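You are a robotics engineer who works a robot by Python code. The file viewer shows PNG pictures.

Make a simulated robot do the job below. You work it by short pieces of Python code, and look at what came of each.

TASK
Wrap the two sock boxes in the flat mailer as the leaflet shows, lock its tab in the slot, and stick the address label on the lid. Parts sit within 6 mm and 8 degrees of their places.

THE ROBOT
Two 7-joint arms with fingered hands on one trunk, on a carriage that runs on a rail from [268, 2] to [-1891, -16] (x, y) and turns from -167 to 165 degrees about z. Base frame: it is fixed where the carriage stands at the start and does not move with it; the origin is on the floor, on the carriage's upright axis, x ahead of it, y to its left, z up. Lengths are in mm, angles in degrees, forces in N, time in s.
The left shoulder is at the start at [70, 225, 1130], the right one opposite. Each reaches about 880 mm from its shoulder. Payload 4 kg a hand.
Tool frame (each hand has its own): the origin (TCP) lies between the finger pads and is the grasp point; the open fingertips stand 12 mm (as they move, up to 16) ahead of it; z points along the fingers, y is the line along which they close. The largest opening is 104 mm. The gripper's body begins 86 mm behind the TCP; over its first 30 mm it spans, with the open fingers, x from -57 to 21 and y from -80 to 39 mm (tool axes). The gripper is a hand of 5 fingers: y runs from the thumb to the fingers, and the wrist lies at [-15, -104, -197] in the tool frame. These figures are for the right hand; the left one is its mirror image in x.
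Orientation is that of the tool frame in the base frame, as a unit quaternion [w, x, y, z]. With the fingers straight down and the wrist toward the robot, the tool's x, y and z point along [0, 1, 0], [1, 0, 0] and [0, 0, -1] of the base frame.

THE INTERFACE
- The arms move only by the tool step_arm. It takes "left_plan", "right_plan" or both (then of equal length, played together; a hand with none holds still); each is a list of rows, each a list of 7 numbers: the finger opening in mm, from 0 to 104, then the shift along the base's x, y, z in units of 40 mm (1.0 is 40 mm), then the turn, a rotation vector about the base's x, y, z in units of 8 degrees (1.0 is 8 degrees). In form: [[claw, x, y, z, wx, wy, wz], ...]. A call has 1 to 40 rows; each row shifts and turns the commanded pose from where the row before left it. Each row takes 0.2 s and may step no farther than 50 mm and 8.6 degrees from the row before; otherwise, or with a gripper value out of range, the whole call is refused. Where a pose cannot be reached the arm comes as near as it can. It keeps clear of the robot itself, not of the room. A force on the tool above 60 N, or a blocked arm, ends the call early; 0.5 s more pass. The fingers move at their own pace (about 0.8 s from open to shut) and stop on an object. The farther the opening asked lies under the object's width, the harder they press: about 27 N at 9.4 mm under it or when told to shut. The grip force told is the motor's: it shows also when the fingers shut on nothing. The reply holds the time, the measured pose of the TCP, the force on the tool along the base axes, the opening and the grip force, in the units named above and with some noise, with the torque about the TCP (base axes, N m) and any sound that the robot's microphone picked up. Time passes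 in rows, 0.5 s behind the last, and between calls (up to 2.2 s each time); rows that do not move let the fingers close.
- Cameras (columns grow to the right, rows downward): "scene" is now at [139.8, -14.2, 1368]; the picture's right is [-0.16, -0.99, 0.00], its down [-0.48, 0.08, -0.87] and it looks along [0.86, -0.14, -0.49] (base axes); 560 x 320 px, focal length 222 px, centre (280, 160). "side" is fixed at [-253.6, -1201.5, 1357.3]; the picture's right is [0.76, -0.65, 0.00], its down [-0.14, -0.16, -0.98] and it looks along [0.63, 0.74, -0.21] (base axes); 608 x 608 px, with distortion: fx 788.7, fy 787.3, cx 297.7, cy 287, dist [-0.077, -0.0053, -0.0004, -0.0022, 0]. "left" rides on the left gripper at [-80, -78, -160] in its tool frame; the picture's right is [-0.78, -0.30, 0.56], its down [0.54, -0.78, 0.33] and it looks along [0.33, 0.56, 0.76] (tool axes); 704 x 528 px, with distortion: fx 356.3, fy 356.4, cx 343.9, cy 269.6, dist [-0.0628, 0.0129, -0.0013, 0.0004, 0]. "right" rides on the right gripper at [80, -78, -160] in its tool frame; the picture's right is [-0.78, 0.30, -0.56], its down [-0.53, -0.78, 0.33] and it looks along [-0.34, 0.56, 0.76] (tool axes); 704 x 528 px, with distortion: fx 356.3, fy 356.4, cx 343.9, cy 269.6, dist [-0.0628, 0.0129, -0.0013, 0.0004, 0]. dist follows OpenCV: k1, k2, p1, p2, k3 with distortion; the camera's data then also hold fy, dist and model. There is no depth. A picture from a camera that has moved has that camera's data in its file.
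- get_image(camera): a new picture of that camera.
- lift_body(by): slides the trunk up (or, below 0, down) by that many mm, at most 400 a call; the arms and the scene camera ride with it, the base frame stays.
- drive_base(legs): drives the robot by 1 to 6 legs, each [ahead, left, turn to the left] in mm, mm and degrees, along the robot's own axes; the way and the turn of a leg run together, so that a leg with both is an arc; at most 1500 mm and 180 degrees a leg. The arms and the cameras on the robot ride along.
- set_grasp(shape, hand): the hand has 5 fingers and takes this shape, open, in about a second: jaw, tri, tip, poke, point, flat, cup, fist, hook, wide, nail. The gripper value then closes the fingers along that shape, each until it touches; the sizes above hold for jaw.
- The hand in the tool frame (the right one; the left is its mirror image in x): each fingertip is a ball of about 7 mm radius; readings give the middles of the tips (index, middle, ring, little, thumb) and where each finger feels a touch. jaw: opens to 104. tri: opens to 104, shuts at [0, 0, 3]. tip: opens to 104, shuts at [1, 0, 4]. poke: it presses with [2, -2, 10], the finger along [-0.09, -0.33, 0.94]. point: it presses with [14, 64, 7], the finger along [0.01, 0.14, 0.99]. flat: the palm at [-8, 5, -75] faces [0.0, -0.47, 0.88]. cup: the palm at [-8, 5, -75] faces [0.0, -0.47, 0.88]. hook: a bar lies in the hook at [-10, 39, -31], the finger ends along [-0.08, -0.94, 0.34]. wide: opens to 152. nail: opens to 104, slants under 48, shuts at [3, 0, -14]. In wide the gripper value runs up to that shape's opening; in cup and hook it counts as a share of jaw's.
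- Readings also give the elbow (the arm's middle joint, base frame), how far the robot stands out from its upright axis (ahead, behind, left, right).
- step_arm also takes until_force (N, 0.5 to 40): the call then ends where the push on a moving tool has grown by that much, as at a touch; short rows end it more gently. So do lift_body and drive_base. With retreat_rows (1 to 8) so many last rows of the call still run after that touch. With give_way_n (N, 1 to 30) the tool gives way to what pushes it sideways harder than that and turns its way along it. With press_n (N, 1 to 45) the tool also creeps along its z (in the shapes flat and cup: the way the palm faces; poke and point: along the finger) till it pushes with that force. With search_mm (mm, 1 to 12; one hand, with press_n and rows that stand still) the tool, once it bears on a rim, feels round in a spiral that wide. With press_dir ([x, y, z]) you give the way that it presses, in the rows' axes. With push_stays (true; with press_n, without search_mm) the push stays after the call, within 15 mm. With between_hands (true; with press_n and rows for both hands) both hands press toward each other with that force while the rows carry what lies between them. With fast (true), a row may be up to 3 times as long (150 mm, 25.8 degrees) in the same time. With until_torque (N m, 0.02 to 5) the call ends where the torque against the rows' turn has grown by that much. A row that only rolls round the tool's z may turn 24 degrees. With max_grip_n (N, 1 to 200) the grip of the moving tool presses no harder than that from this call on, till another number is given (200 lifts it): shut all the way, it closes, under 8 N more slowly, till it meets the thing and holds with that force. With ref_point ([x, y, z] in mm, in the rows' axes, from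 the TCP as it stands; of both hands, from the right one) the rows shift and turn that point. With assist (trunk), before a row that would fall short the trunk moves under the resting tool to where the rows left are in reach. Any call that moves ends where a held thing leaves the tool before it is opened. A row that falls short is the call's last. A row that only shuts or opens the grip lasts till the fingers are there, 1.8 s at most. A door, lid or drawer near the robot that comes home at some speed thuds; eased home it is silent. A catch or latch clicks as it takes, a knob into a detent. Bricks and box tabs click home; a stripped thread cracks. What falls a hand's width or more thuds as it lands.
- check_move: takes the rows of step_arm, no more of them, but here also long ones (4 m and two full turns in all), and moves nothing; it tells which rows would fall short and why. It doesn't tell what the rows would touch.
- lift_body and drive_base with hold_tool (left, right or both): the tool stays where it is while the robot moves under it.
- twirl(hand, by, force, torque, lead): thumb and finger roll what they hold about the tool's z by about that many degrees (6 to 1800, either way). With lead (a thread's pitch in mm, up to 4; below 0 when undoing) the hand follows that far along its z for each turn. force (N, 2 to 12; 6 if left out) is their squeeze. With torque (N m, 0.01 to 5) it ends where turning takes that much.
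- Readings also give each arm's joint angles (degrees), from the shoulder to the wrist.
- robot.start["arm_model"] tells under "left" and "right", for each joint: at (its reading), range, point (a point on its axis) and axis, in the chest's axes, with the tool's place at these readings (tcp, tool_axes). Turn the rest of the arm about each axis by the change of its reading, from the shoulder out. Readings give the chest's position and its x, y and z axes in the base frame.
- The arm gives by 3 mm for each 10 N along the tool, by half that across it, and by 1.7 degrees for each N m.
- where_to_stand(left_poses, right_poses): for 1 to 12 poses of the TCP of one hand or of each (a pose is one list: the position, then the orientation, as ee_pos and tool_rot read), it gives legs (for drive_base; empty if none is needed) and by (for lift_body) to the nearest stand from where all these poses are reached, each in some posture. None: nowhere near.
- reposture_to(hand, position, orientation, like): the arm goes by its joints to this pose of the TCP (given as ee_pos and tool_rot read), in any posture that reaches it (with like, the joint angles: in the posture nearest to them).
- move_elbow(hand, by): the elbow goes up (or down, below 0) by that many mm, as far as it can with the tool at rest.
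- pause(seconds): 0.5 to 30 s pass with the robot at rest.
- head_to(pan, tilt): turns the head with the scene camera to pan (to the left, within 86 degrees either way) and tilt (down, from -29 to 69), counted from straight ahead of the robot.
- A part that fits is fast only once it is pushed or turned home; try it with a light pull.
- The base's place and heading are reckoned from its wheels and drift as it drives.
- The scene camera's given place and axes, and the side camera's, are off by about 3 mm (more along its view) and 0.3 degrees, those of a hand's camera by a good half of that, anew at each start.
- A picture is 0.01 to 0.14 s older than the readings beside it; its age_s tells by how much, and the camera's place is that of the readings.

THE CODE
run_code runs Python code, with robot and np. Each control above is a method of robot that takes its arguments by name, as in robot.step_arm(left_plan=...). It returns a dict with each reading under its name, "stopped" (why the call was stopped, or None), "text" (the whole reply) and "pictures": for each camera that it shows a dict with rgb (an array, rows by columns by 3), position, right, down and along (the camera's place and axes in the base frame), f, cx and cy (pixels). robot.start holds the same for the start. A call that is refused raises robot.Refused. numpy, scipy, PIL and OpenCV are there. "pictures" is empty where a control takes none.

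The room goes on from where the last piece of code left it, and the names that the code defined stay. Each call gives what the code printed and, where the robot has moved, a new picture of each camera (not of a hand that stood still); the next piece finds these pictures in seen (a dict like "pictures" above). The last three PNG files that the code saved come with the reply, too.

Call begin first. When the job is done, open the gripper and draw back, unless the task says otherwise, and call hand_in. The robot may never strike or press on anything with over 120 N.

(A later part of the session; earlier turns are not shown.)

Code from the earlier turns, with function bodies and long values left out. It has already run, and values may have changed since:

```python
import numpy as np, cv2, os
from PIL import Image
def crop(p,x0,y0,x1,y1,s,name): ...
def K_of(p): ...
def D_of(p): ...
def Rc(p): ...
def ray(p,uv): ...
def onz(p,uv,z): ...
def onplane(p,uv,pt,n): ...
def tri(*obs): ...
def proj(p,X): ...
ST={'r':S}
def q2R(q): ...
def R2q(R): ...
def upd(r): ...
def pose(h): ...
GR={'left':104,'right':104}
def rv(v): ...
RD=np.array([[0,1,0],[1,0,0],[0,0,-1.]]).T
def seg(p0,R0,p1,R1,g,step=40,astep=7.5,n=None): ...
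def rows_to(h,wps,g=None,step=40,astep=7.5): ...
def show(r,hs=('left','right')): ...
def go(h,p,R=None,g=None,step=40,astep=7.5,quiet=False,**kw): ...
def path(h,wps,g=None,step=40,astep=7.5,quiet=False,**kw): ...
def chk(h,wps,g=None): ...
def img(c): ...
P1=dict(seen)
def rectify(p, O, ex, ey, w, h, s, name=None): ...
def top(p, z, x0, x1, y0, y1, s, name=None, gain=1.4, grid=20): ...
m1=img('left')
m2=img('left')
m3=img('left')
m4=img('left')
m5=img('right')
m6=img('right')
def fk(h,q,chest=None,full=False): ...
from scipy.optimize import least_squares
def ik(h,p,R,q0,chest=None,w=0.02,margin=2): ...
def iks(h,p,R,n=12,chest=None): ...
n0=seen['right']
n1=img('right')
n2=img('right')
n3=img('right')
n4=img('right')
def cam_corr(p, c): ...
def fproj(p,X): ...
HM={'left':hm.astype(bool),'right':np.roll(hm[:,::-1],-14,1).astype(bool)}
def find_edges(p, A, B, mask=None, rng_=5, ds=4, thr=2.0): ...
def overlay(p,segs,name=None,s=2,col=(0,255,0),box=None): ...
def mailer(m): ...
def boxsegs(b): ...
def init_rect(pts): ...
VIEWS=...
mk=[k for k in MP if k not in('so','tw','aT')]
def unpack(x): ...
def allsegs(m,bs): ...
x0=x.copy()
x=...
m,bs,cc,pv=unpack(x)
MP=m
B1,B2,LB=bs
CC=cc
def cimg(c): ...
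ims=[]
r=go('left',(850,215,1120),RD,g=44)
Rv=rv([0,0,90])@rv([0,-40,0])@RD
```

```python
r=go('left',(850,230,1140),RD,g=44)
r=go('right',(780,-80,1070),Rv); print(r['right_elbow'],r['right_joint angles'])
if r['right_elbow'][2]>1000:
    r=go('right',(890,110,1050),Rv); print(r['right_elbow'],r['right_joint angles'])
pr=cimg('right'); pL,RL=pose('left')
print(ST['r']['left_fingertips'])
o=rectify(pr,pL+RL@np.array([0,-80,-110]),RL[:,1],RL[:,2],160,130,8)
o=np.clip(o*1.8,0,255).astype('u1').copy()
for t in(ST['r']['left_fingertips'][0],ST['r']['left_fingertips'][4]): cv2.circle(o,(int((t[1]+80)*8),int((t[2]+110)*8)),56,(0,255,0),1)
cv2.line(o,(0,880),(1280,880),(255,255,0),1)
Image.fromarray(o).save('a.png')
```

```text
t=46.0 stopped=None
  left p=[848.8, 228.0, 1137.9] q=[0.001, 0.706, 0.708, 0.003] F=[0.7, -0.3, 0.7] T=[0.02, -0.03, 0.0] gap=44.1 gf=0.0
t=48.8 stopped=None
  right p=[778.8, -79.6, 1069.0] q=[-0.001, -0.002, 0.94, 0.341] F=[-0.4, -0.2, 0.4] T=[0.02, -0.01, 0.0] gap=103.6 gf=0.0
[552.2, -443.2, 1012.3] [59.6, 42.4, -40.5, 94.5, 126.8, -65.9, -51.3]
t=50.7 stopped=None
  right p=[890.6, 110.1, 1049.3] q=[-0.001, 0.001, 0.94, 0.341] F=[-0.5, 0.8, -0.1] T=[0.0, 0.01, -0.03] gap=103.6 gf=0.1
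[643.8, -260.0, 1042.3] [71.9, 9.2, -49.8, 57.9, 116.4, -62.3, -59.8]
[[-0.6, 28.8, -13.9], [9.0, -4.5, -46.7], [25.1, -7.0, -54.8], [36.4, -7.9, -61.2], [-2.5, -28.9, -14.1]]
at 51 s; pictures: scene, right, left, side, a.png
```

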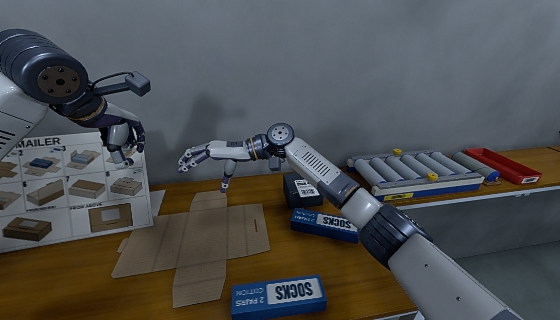

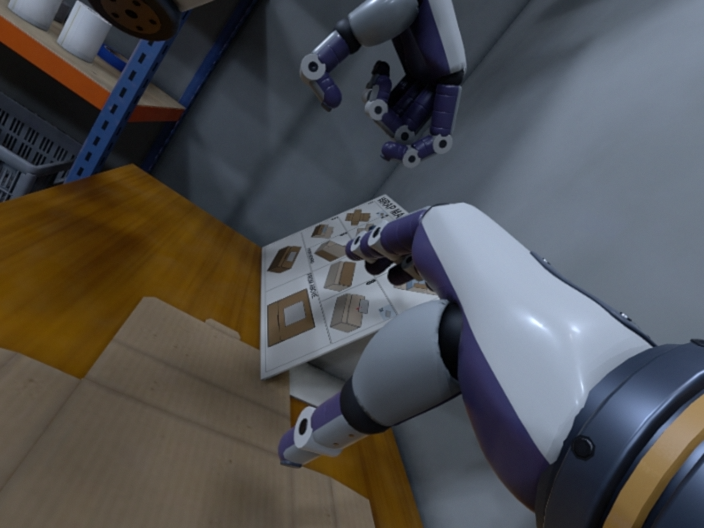

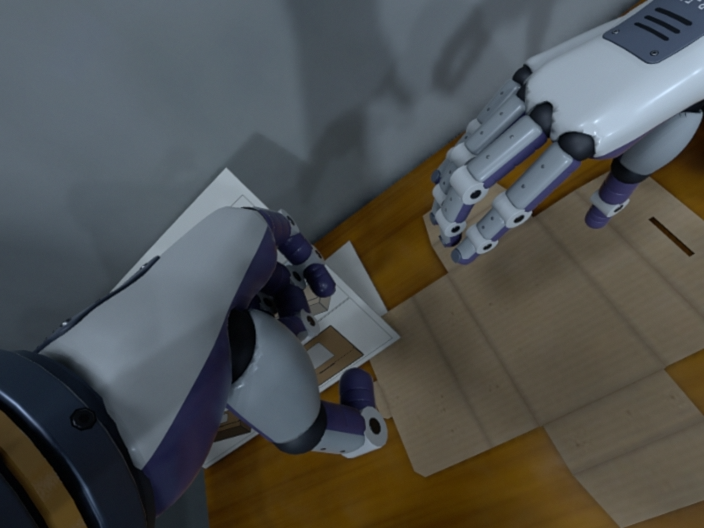

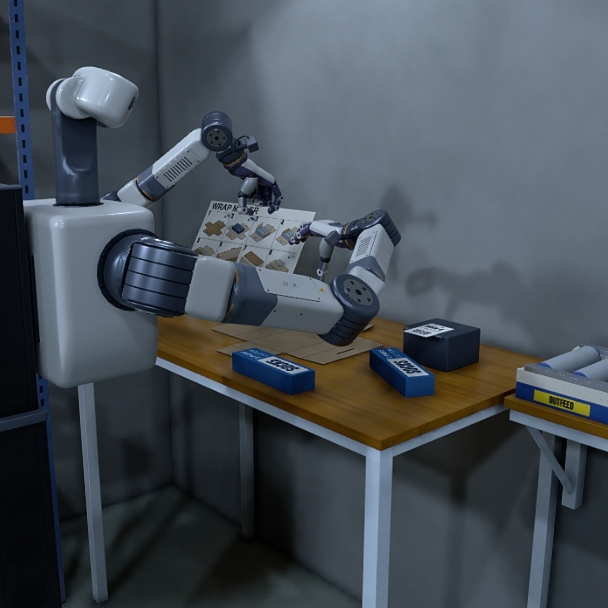

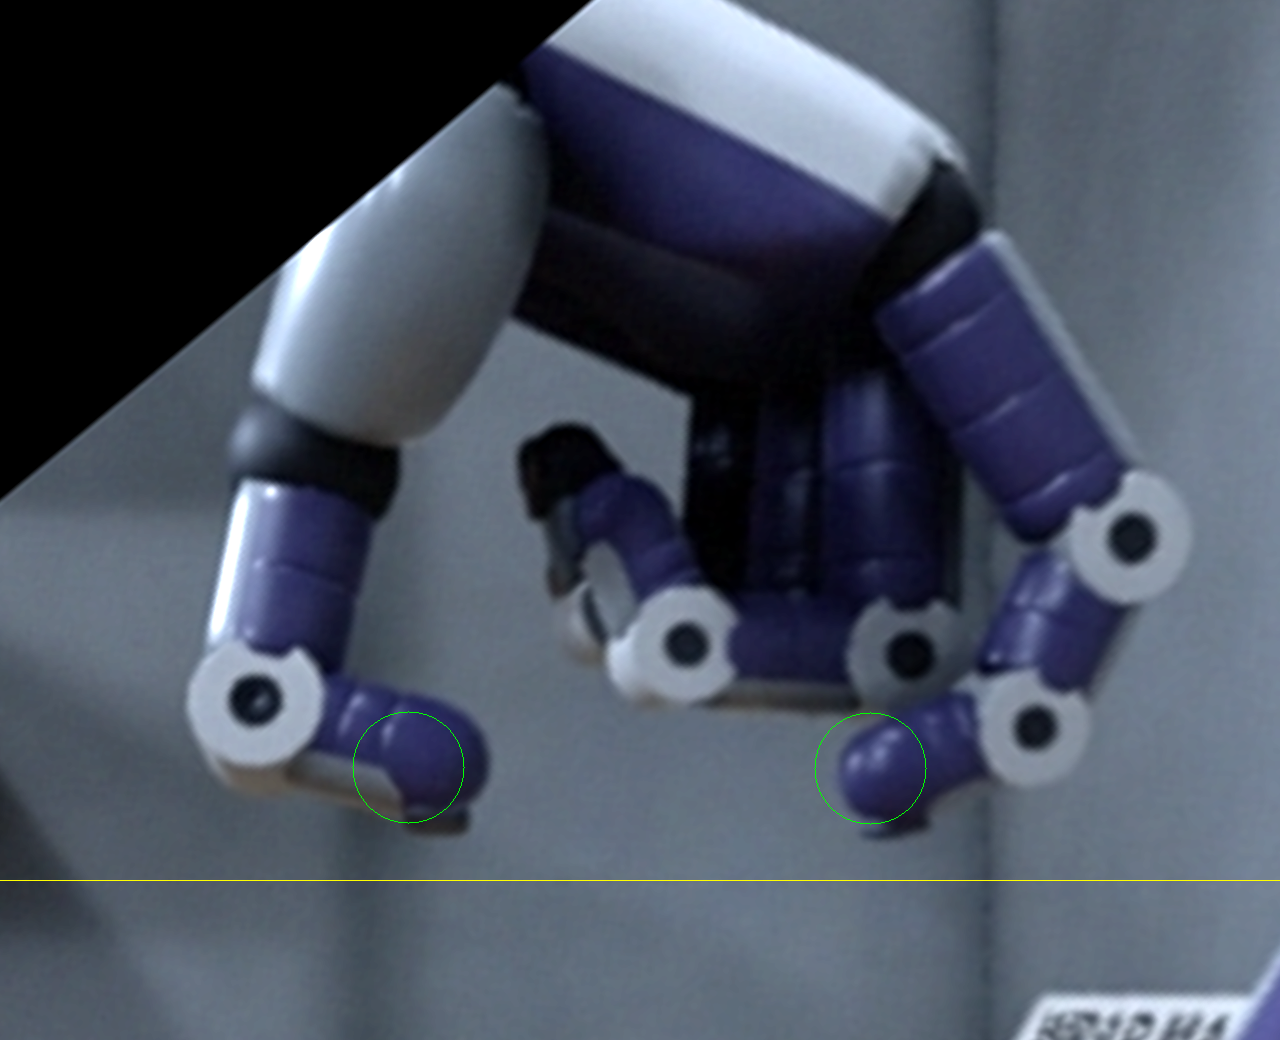

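```python
r=path('right',[((780,-80,1070),Rv),((740,-200,1060),RD)]); print(r['right_elbow'],r['right_joint angles'])
r=go('left',(760,300,960),RD)
r=upd(robot.set_grasp(shape='poke',hand='left')); print(r['left_fingertips'],r['left_finger_gap']); GR['left']=104
def tips(h,r=None):
    r=r or ST['r']; p=np.array(r[h+'_ee_pos']);R=q2R(r[h+'_tool_rot']); return p+np.array(r[h+'_fingertips'])@R.T
def touch(h,d,f=2.0,step=2.0,**kw):
    d=np.array(d,float); n=int(np.ceil(np.linalg.norm(d)/step))
    r=upd(robot.step_arm(**{h+'_plan':[[GR[h],*map(float,d/n/40),0,0,0]]*n},until_force=f,**kw)); show(r,(h,)); return r
r=go('left',(740,300,885),RD)
r=touch('left',(0,0,-24),2.0,1.5); print(tips('left')[0]); print(r['text'])
```

```text
t=55.1 stopped=None
  right p=[739.1, -200.3, 1062.6] q=[0.003, 0.708, 0.706, 0.001] F=[-0.1, -0.6, 0.7] T=[0.0, -0.01, -0.01] gap=103.6 gf=0.1
[531.8, -488.2, 1131.9] [84.2, 54.5, -59.0, 126.6, 67.4, -99.1, 63.5]
t=56.9 stopped=None
  left p=[760.3, 299.8, 957.4] q=[-0.002, 0.706, 0.708, 0.0] F=[0.2, 0.6, -0.7] T=[0.03, 0.03, 0.02] gap=44.0 gf=0.1
[[-3.0, 2.9, 4.4], [8.7, -3.4, -45.0], [24.9, -7.0, -51.6], [39.6, -8.9, -54.9], [-9.6, 1.5, -40.5]] 0.0
t=59.4 stopped=None
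  left p=[740.4, 300.5, 886.1] q=[0.001, 0.71, 0.704, -0.003] F=[0.7, 0.6, 0.0] T=[0.03, 0.0, 0.01] gap=0.0 gf=0.1
t=62.5 stopped=stopped in row 13 (left hand): the force on the tool changed by as much as was asked; the commanded pose now lies on the row's line, as far along as the tool got
  left p=[738.9, 300.2, 871.0] q=[0.001, 0.71, 0.704, -0.003] F=[-0.6, -0.5, 1.0] T=[0.01, 0.01, -0.01] gap=0.0 gf=0.0
  left_touch: [[-4.9, 4.3, 11.7], None, None, None, None]
[738.9 298.  867.7]
time_s: 62.5
left_ee_pos: [738.9, 300.2, 871.0]
left_tool_rot: [0.001, 0.71, 0.704, -0.003]
left_wrist_force: [-0.6, -0.5, 1.0]
left_wrist_torque: [0.01, 0.01, -0.01]
left_finger_gap: 0.0
left_finger_force: 0.0
left_shape: poke
left_fingertips: [[-2.2, 0.0, 3.3], [9.0, -4.5, -47.2], [25.6, -8.2, -56.2], [36.9, -7.8, -61.3], [-5.6, -2.8, -40.7]]
left_touch: [[-4.9, 4.3, 11.7], -, -, -, -]
left_joint angles: [47.8, 73.3, -55.9, 126.5, 47.8, -67.9, 54.9]
left_elbow: [415.4, 548.5, 1064.7]
right_ee_pos: [738.8, -200.1, 1062.8]
right_tool_rot: [0.004, 0.707, 0.707, 0.0]
right_wrist_force: [0.8, -1.0, 0.4]
right_wrist_torque: [0.02, 0.01, -0.03]
right_finger_gap: 103.6
right_finger_force: 0.0
right_shape: jaw
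right_fingertips: [[6.8, 57.8, 1.9], [-10.6, 57.9, 4.2], [-27.3, 59.1, 0.0], [-43.2, 57.6, -18.3], [0.1, -59.1, 1.8]]
right_joint angles: [85.3, 54.3, -59.1, 126.2, 68.3, -99.4, 63.2]
right_elbow: [533.6, -488.9, 1128.1]
left joints allow a turn about the tool's z of: [220.0, -110.0]
trunk travel left (down, up): [-630.0, 310.0]
robot x, y, heading: [253.1, 3.2, 0.5]
stands out: [562.0, 2365.0, 620.0, 565.0]
chest position: [252.1, 1.9, 1134.7]
chest axes: [[1.0, -0.0016, 0.0004], [0.0016, 1.0, 0.0001], [-0.0004, -0.0001, 1.0]]
head pan, tilt: [-9.0, 29.1]
stopped in row 13 (left hand): the force on the tool changed by as much as was asked; the commanded pose now lies on the row's line, as far along as the tool got
at 62 s; pictures: scene, right, left, side
```

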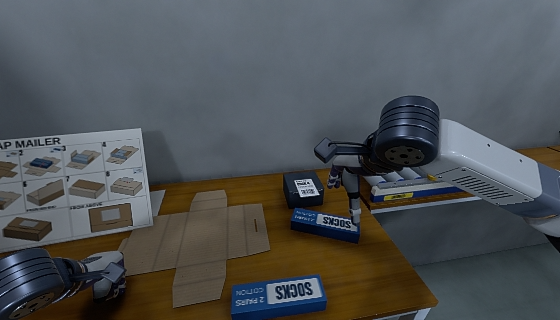

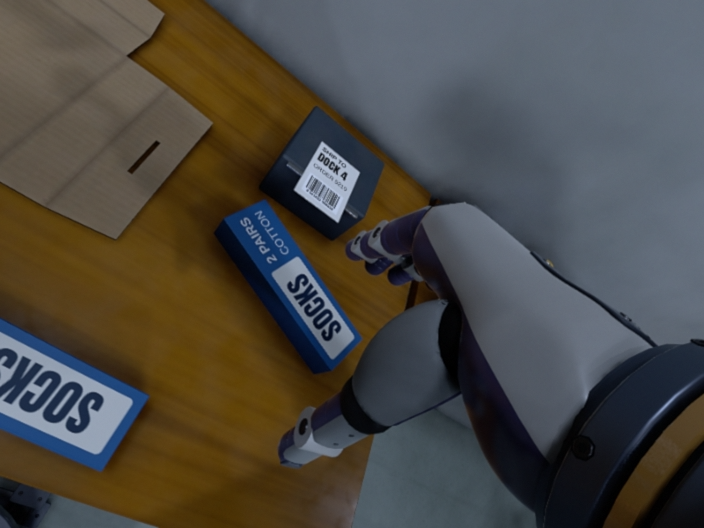

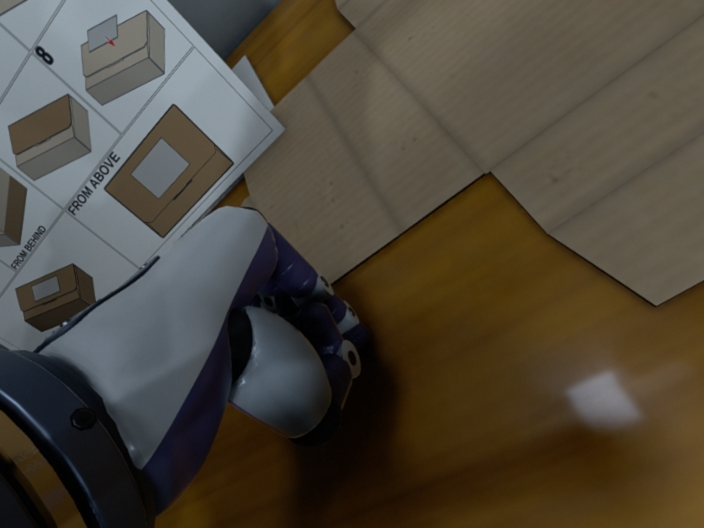

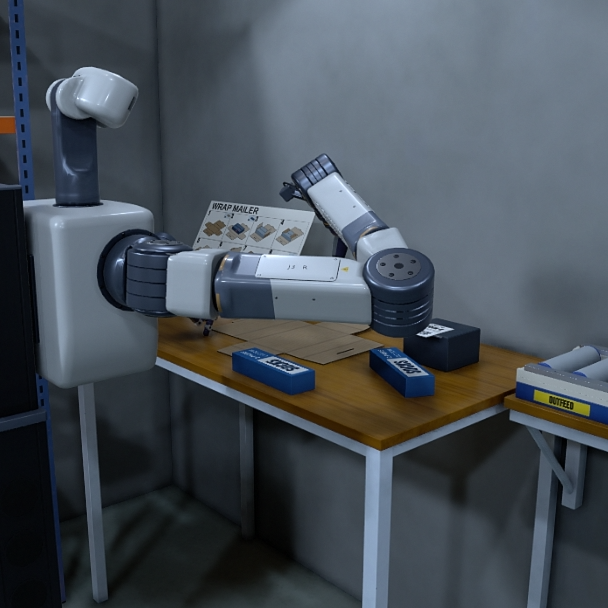

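```python
for xy in((705,135),(893,136)):
    p,_=pose('left'); go('left',(p[0],p[1],895),RD,quiet=True); go('left',(*xy,895),RD,quiet=True); go('left',(*xy,882),RD,quiet=True)
    r=touch('left',(0,0,-14),2.0,1.0); print(tips('left')[0])
p,_=pose('left'); r=go('left',(p[0],p[1],920),RD)
r=upd(robot.set_grasp(shape='jaw',hand='left')); print(r['left_fingertips'])
```

```text
t=67.5 stopped=stopped in row 8 (left hand): the force on the tool changed by as much as was asked; the commanded pose now lies on the row's line, as far along as the tool got
  left p=[705.5, 133.5, 873.5] q=[0.003, 0.708, 0.706, 0.0] F=[-0.9, 0.6, -0.2] T=[0.01, -0.02, 0.0] gap=0.0 gf=0.0
[703.2 130.4 871.3]
t=72.8 stopped=stopped in row 10 (left hand): the force on the tool changed by as much as was asked; the commanded pose now lies on the row's line, as far along as the tool got
  left p=[893.8, 136.1, 875.7] q=[0.0, 0.709, 0.705, 0.003] F=[-0.6, 0.3, -0.3] T=[0.0, 0.04, -0.01] gap=0.0 gf=0.0
[892.9 133.5 874.4]
t=73.6 stopped=None
  left p=[893.5, 136.9, 920.7] q=[0.004, 0.706, 0.708, -0.001] F=[0.2, 0.1, 0.0] T=[0.0, -0.01, -0.02] gap=0.0 gf=0.1
[[-5.1, 55.3, 4.2], [11.1, 52.1, 3.9], [26.8, 51.7, 1.6], [42.2, 47.7, -15.0], [-1.3, -57.0, 1.9]]
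at 75 s; pictures: scene, left, side
```

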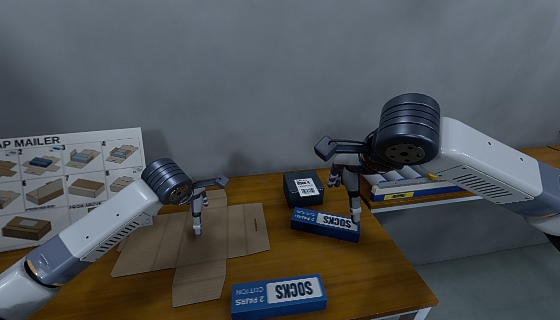

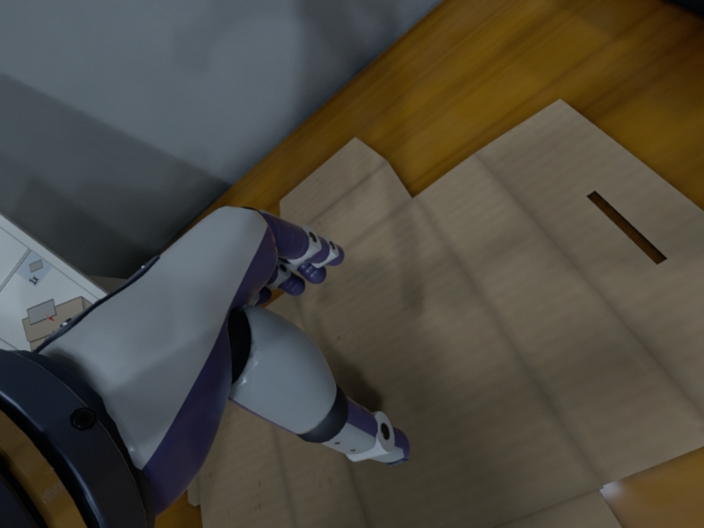

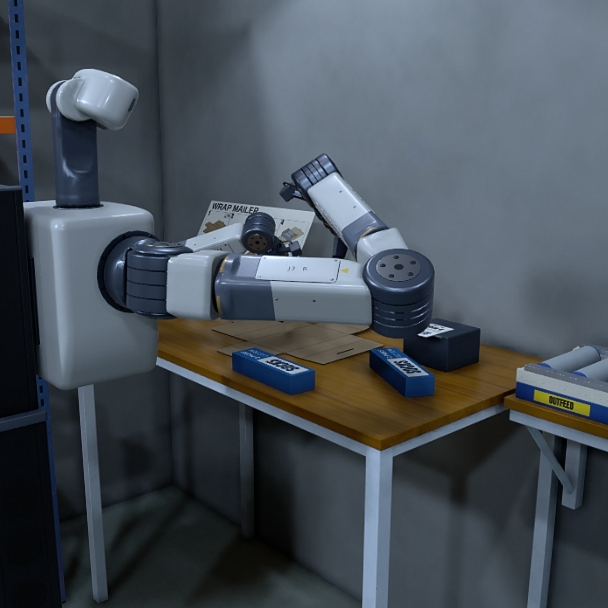

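```python
r=go('left',(893,130,884),rv([0,-1,0])@RD,g=104)
r=touch('left',(0,0,-14),3.0,1.0)
r=upd(robot.step_arm(left_plan=[[104,0,0,0,0,0,0]]*3+[[104,-46/12/40,-14/12/40,0,0,0,0]]*12+[[104,0,0,0,0,0,0]]*2,press_n=5)); show(r,('left',))
p,_=pose('left'); r=go('left',p+[0,0,30],RD); r=go('left',(760,200,1060),RD)
pl=cimg('left'); M2=dict(MP,x=MP['x']-46,y=MP['y']-14)
overlay(pl,mailer(M2).values(),'a.png')
```

```text
t=75.5 stopped=None
  left p=[893.8, 128.8, 882.7] q=[0.006, 0.706, 0.708, 0.005] F=[-0.3, -0.3, 0.0] T=[0.01, 0.02, -0.02] gap=104.0 gf=0.1
t=78.4 stopped=stopped in row 12 (left hand): the force on the tool changed by as much as was asked; the commanded pose now lies on the row's line, as far along as the tool got
  left p=[893.9, 130.1, 875.0] q=[0.008, 0.706, 0.708, 0.008] F=[0.6, 0.5, 0.0] T=[-0.03, -0.07, 0.03] gap=104.0 gf=0.0
  left_touch: [None, [9.5, 62.5, 11.7], None, None, None]
t=82.0 stopped=None
  left p=[848.1, 115.6, 873.8] q=[0.009, 0.705, 0.709, 0.011] F=[1.9, -0.3, 5.7] T=[0.04, -0.34, 0.0] gap=104.0 gf=0.0
  left_touch: [None, [9.1, 62.5, 12.2], None, None, None]
t=82.7 stopped=None
  left p=[846.6, 116.1, 902.5] q=[-0.003, 0.71, 0.704, -0.004] F=[0.2, -0.1, 0.5] T=[0.02, -0.01, -0.03] gap=103.7 gf=0.0
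t=84.4 stopped=None
  left p=[761.4, 197.3, 1056.9] q=[0.0, 0.706, 0.708, -0.003] F=[1.3, -0.4, 0.1] T=[0.0, 0.02, 0.0] gap=104.0 gf=0.1
at 84 s; pictures: scene, left, side, a.png
```

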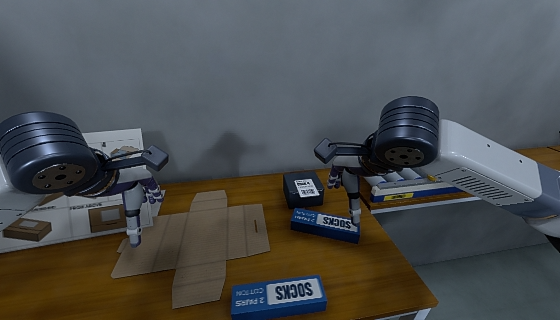

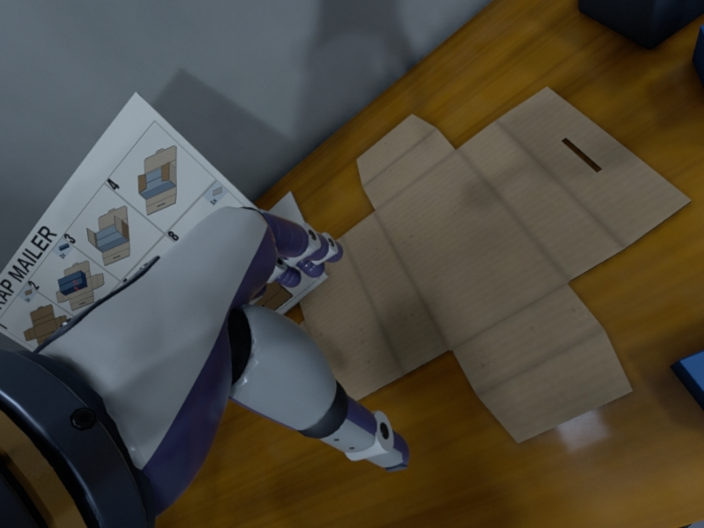

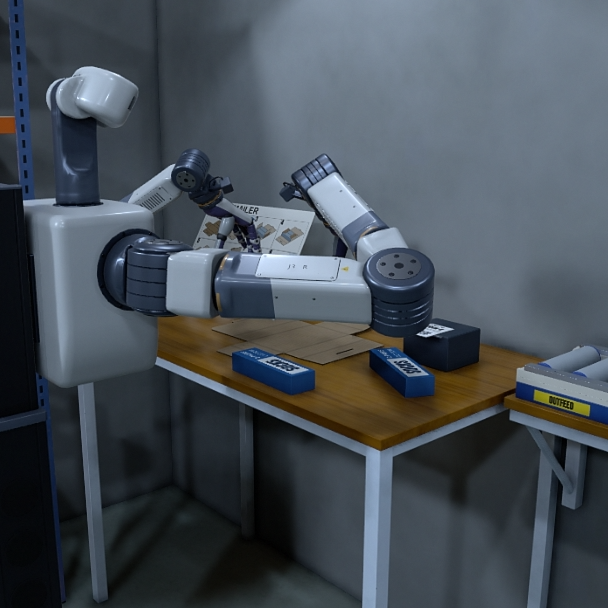

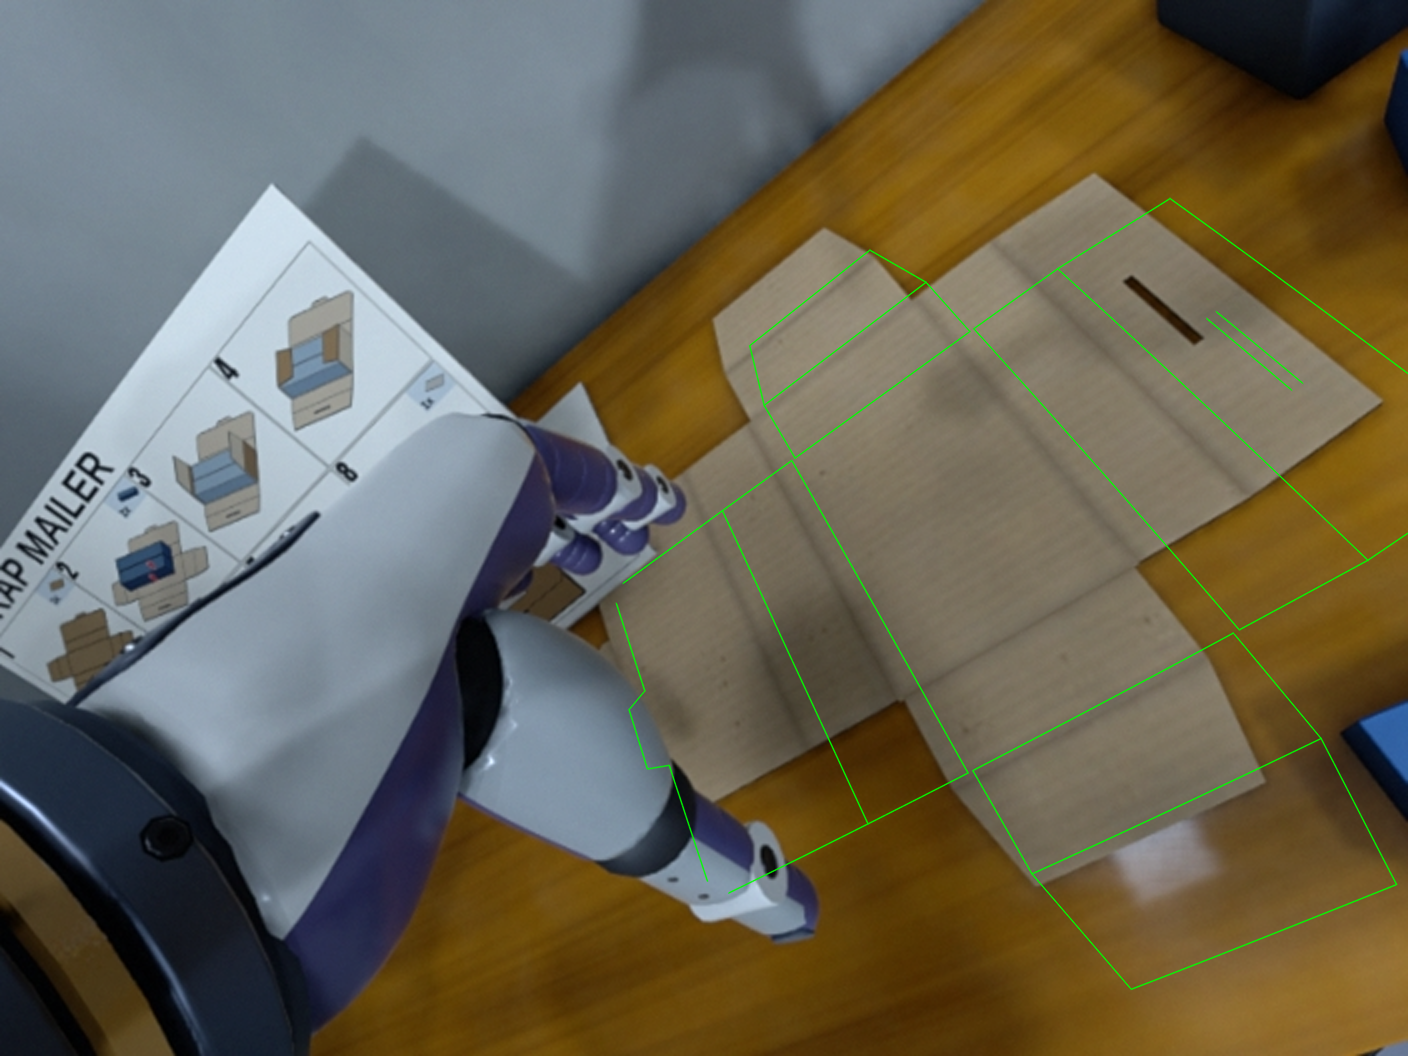

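```python
r=go('left',(860,145,950),RD)
r=upd(robot.set_grasp(shape='poke',hand='left'))
Rp=rv([0,-28,0])@RD
r=go('left',(880,145,886),Rp); print(r['left_elbow'],r['left_joint angles'])
r=touch('left',(0,0,-18),3.0,1.5)
r=upd(robot.step_arm(left_plan=[[104,0,0,0,0,0,0]]*3+[[104,-12/4/40,-4/4/40,0,0,0,0]]*4+[[104,0,0,0,0,0,0]]*2,press_n=4,press_dir=[0,0,-1])); show(r,('left',))
pl=cimg('left');overlay(pl,mailer(MP).values(),'a.png')
```

```text
t=85.6 stopped=None
  left p=[860.9, 145.5, 949.7] q=[-0.003, 0.707, 0.707, 0.001] F=[-0.4, -1.1, -0.7] T=[0.06, 0.01, -0.02] gap=104.0 gf=0.1
t=88.6 stopped=None
  left p=[876.6, 146.3, 887.9] q=[0.171, 0.688, 0.684, 0.171] F=[0.5, -0.9, -0.6] T=[-0.01, 0.03, 0.0] gap=0.0 gf=0.1
[545.2, 445.1, 991.1] [55.9, 42.9, -70.0, 113.8, 5.2, -70.3, 73.5]
t=91.7 stopped=stopped in row 12 (left hand): the force on the tool changed by as much as was asked; the commanded pose now lies on the row's line, as far along as the tool got
  left p=[880.8, 145.9, 873.3] q=[0.17, 0.689, 0.684, 0.17] F=[1.5, 0.6, 1.6] T=[0.0, 0.02, -0.02] gap=0.0 gf=0.0
  left_touch: [[-2.1, -3.7, 7.4], None, None, None, None]
t=94.0 stopped=None
  left p=[869.6, 142.2, 872.1] q=[0.171, 0.688, 0.684, 0.17] F=[3.2, 1.0, 4.5] T=[-0.01, -0.05, 0.04] gap=0.0 gf=0.1
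  left_touch: [[-3.1, 1.7, 9.9], None, None, None, None]
at 94 s; pictures: scene, left, side, a.png
```

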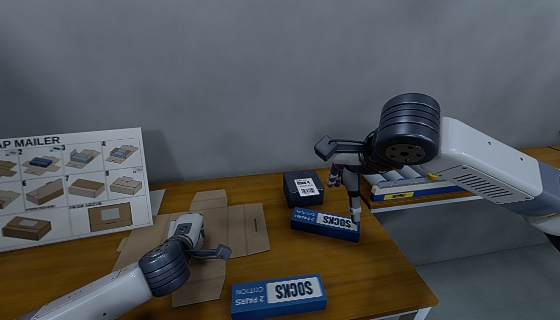

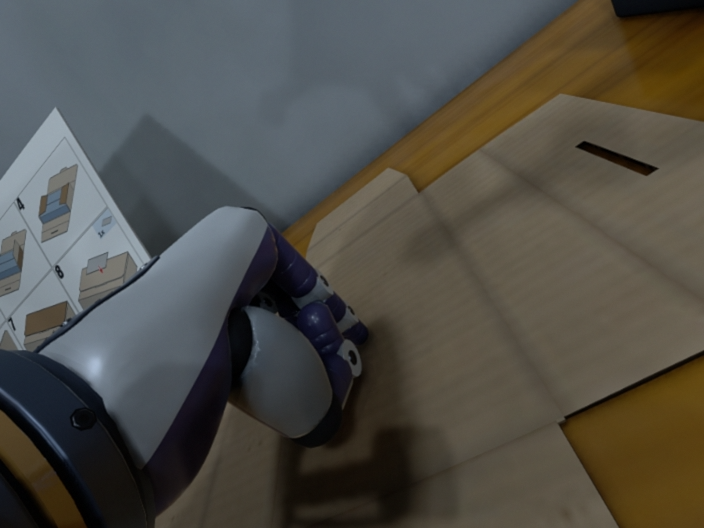

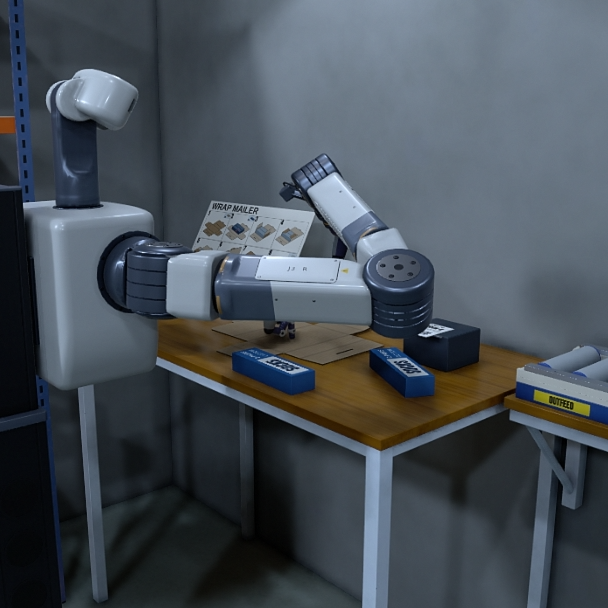

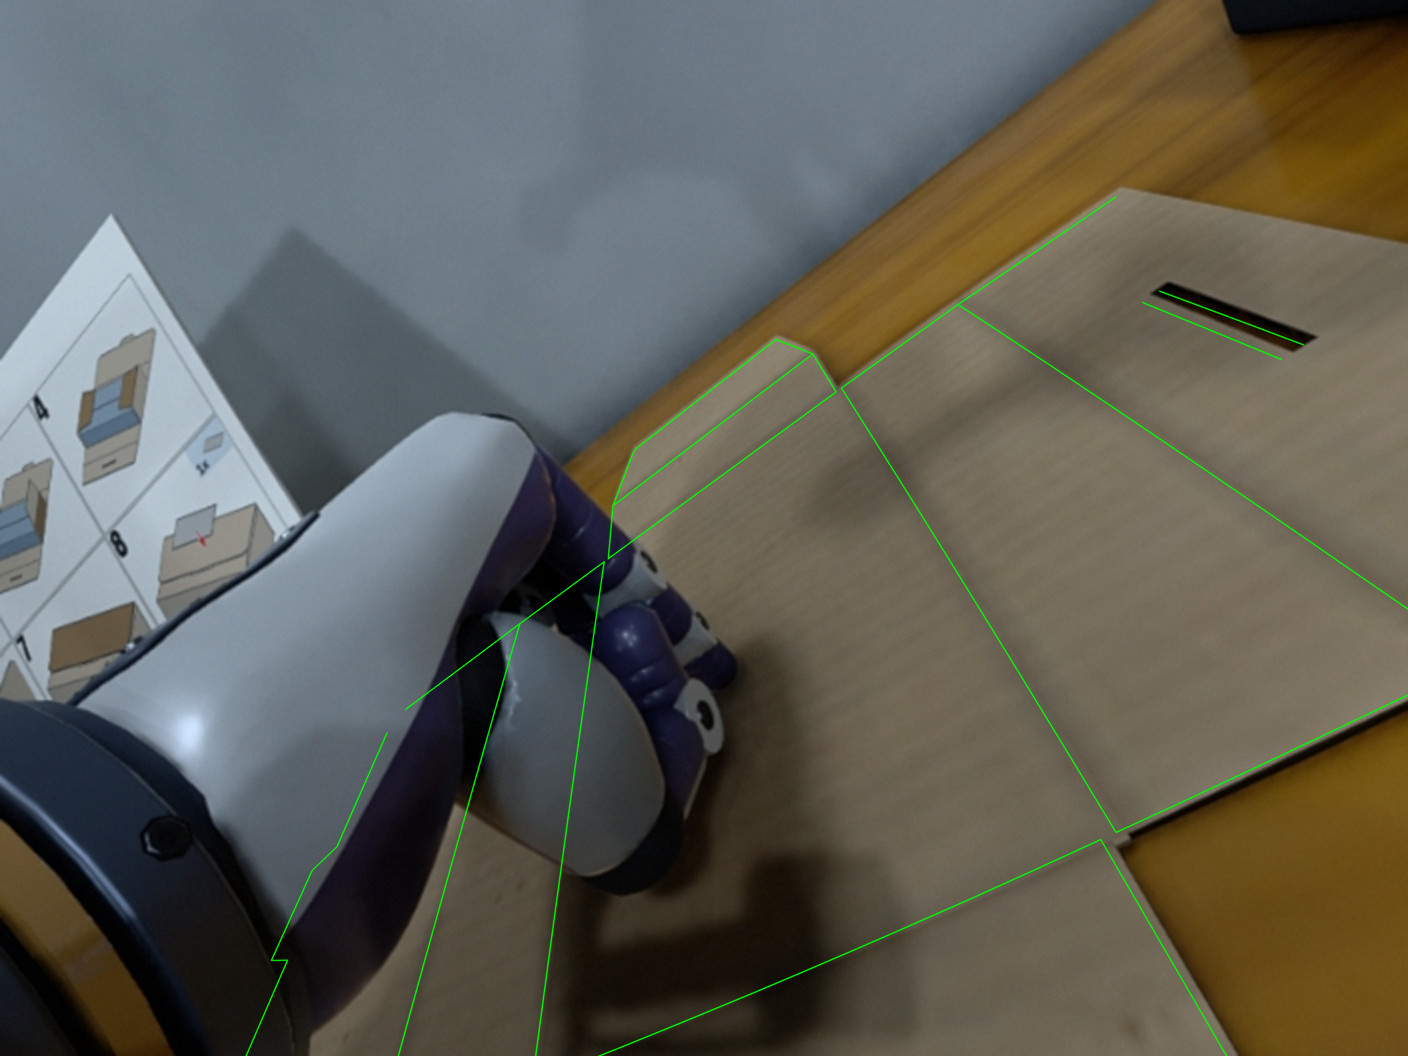

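```python
def fitm(views,m,keys,use=None,rngs=(8,4,2.5),segf=None,verbose=True,prior=None):
    segf=segf or mailer; m=dict(m)
    for rg in rngs:
        sg=segf(m);obs=[]
        for h,p in views:
            for k,(A,B) in sg.items():
                if use is not None and not use(k): continue
                t,uv,nn=find_edges(p,A,B,HM.get(h),rg,ds=5)
                if len(t): obs.append((p,k,t,uv,nn))
        x0=np.array([m[k] for k in keys],float)
        def res(x):
            sg=segf({**m,**dict(zip(keys,x))})
            return np.concatenate([((fproj(p,sg[k][0]+t[:,None]*(sg[k][1]-sg[k][0]))-uv)*nn).sum(1) for p,k,t,uv,nn in obs]+[(x-x0)*0.02])
        s=least_squares(res,x0,loss='cauchy',f_scale=max(.7,rg/3));m.update(zip(keys,map(float,s.x)))
    if verbose: print({k:round(m[k],1) for k in keys},'n',len(s.fun),'med',round(float(np.median(abs(s.fun))),2))
    return m
outl=lambda k: not(k[1]=='c' or k[:4]=='slot' or k in('Bdf','Bef','Tsf','Tsn'))
MP.update(aN=0,aN2=0,aF=0,aF2=0,aS=0,aS2=0,aB=0,aB2=0,z=863)
r=upd(robot.step_arm(left_plan=[[104,-15/5/40,-3/5/40,0,0,0,0]]*5+[[104,0,0,0,0,0,0]]*3,press_n=5,press_dir=[0,0,-1])); show(r,('left',))
pl=cimg('left');overlay(pl,mailer(MP).values(),'a.png')
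```

```text
t=95.9 stopped=None
  left p=[853.7, 138.9, 871.8] q=[0.171, 0.688, 0.684, 0.17] F=[2.9, 0.9, 5.2] T=[0.01, -0.06, 0.0] gap=0.0 gf=0.1
  left_touch: [[-3.1, 1.2, 9.4], None, None, None, None]
at 96 s; pictures: scene, left, side, a.png
```

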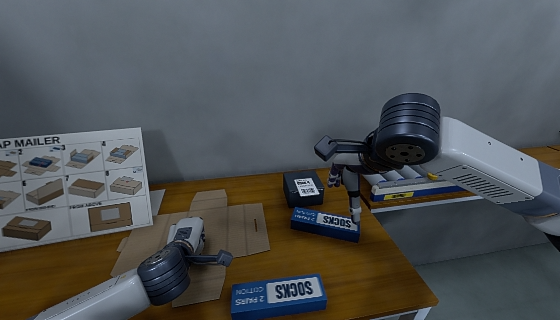

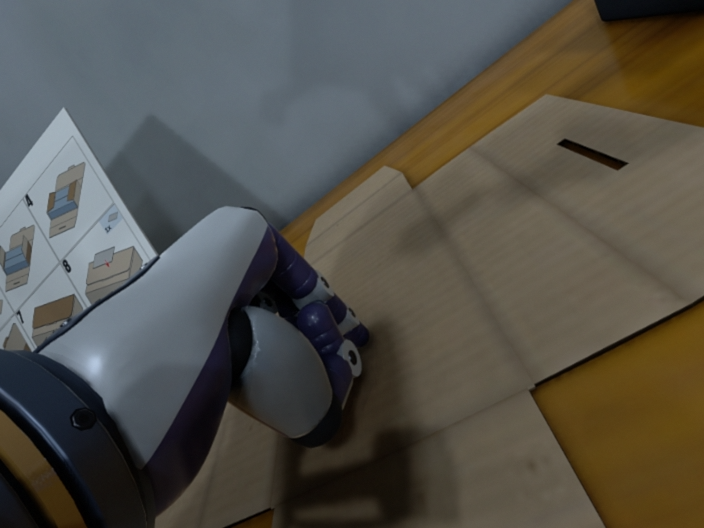

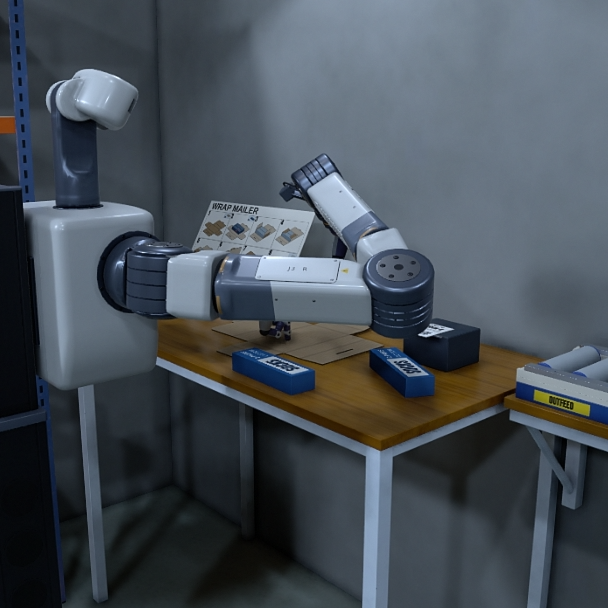

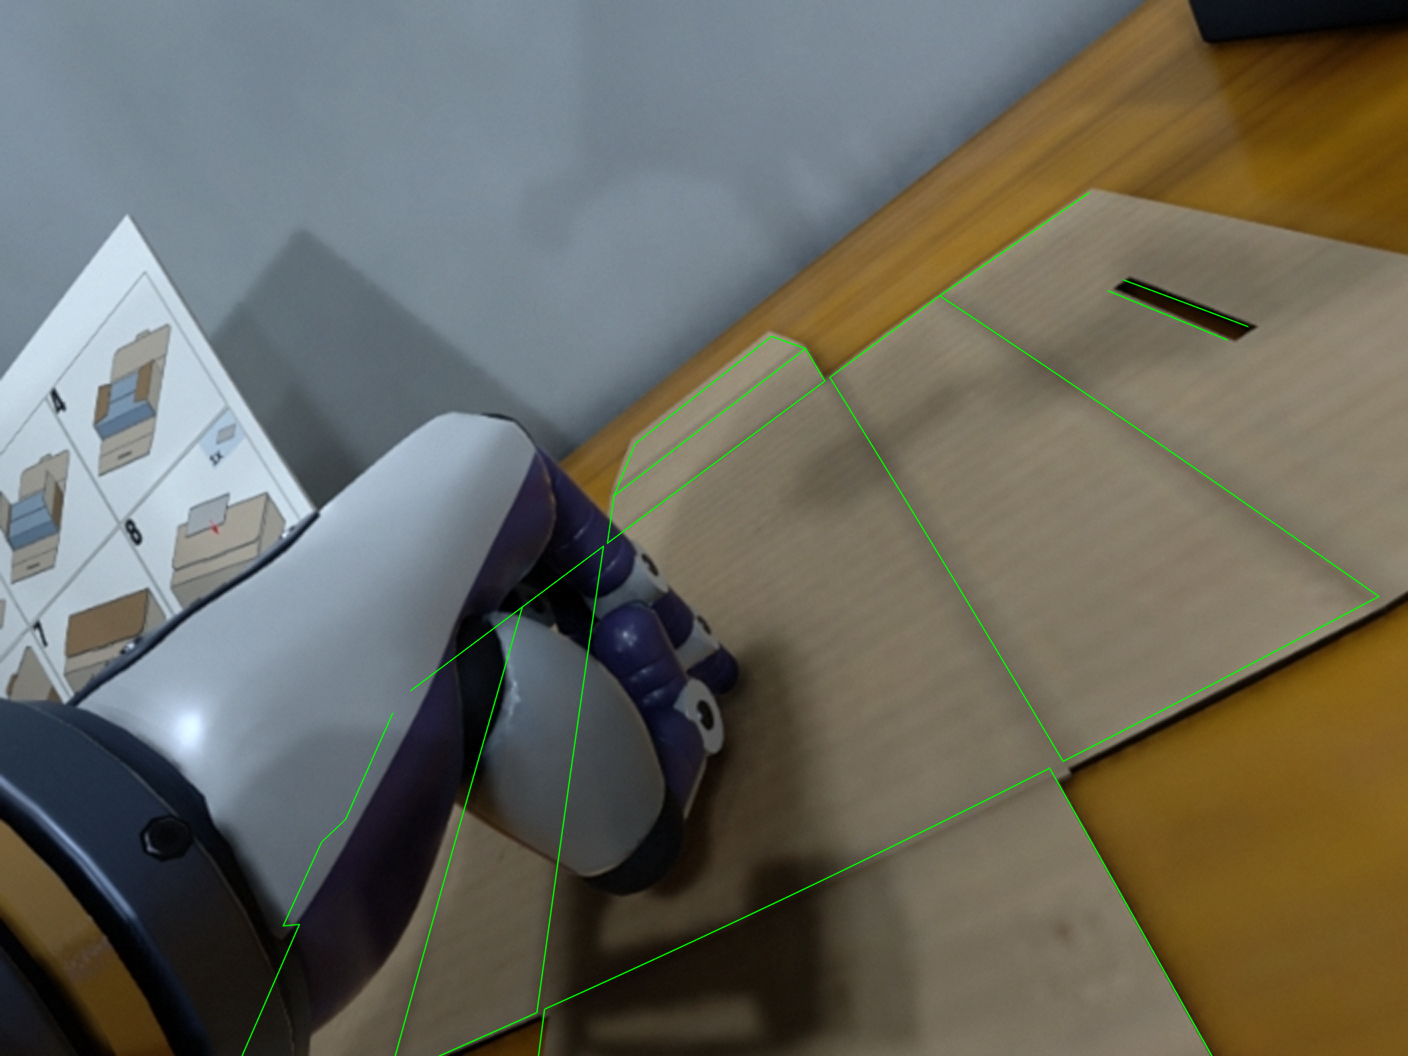

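```python
p,_=pose('left'); r=go('left',p+[0,0,40],Rp)
Rp2=rv([0,-20,0])@RD
r=go('left',(1106,142,905),Rp2); print(r['left_elbow'],r['left_joint angles'])
r=go('left',(1106,142,880),Rp2)
r=touch('left',(0,0,-14),2.0,1.5); print(tips('left')[0])
for i in range(4):
    r=upd(robot.step_arm(left_plan=[[104,-5/2/40,0,0,0,0,0]]*2+[[104,0,0,0,0,0,0]]*3)); show(r,('left',)); print(tips('left')[0])
pl=cimg('left');overlay(pl,mailer(MP).values(),'a.png')
```

```text
t=96.6 stopped=None
  left p=[851.8, 138.0, 910.1] q=[0.17, 0.685, 0.688, 0.172] F=[0.2, 0.4, -1.0] T=[-0.01, 0.01, 0.01] gap=0.0 gf=0.0
t=98.6 stopped=None
  left p=[1108.6, 141.0, 904.0] q=[0.123, 0.697, 0.697, 0.119] F=[-0.4, 0.6, -1.1] T=[-0.03, -0.03, -0.04] gap=0.0 gf=0.0
[647.6, 287.1, 1050.3] [74.8, 12.8, -66.5, 42.9, 32.5, -43.3, 40.7]
t=99.2 stopped=None
  left p=[1104.8, 141.3, 880.2] q=[0.125, 0.696, 0.695, 0.128] F=[-0.1, -0.1, -0.2] T=[0.0, 0.01, 0.0] gap=0.0 gf=0.0
t=102.0 stopped=stopped in row 10 (left hand): the force on the tool changed by as much as was asked; the commanded pose now lies on the row's line, as far along as the tool got
  left p=[1103.3, 143.4, 870.1] q=[0.125, 0.696, 0.695, 0.128] F=[-0.4, -0.1, 1.8] T=[0.0, -0.03, 0.02] gap=0.0 gf=0.1
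  left_touch: [[-4.7, 3.1, 11.0], None, None, None, None]
[1105.7  140.9  867.9]
t=103.1 stopped=None
  left p=[1100.9, 143.3, 867.5] q=[0.125, 0.696, 0.695, 0.128] F=[0.4, 1.1, 1.8] T=[-0.02, -0.02, 0.0] gap=0.0 gf=0.1
  left_touch: [[-3.3, -0.3, 8.1], None, None, None, None]
[1102.3  140.7  864.1]
t=104.3 stopped=None
  left p=[1095.3, 142.5, 868.8] q=[0.125, 0.696, 0.695, 0.128] F=[-0.9, 0.6, 1.6] T=[-0.01, 0.01, 0.0] gap=0.0 gf=0.0
  left_touch: [[-4.9, 2.6, 10.2], None, None, None, None]
[1097.8  140.8  865.9]
t=105.8 stopped=None
  left p=[1091.3, 144.6, 869.5] q=[0.125, 0.696, 0.695, 0.128] F=[1.2, 0.0, 1.3] T=[0.03, 0.03, -0.01] gap=0.0 gf=0.1
  left_touch: [[-2.5, 1.6, 6.4], None, None, None, None]
[1095.3  142.8  865.9]
t=107.4 stopped=None
  left p=[1084.2, 143.6, 868.7] q=[0.125, 0.696, 0.695, 0.128] F=[1.4, -0.4, 2.1] T=[0.02, -0.01, -0.02] gap=0.0 gf=0.1
  left_touch: [[-4.0, -0.3, 8.1], None, None, None, None]
[1084.8  141.7  865.8]
at 107 s; pictures: scene, left, side, a.png
```

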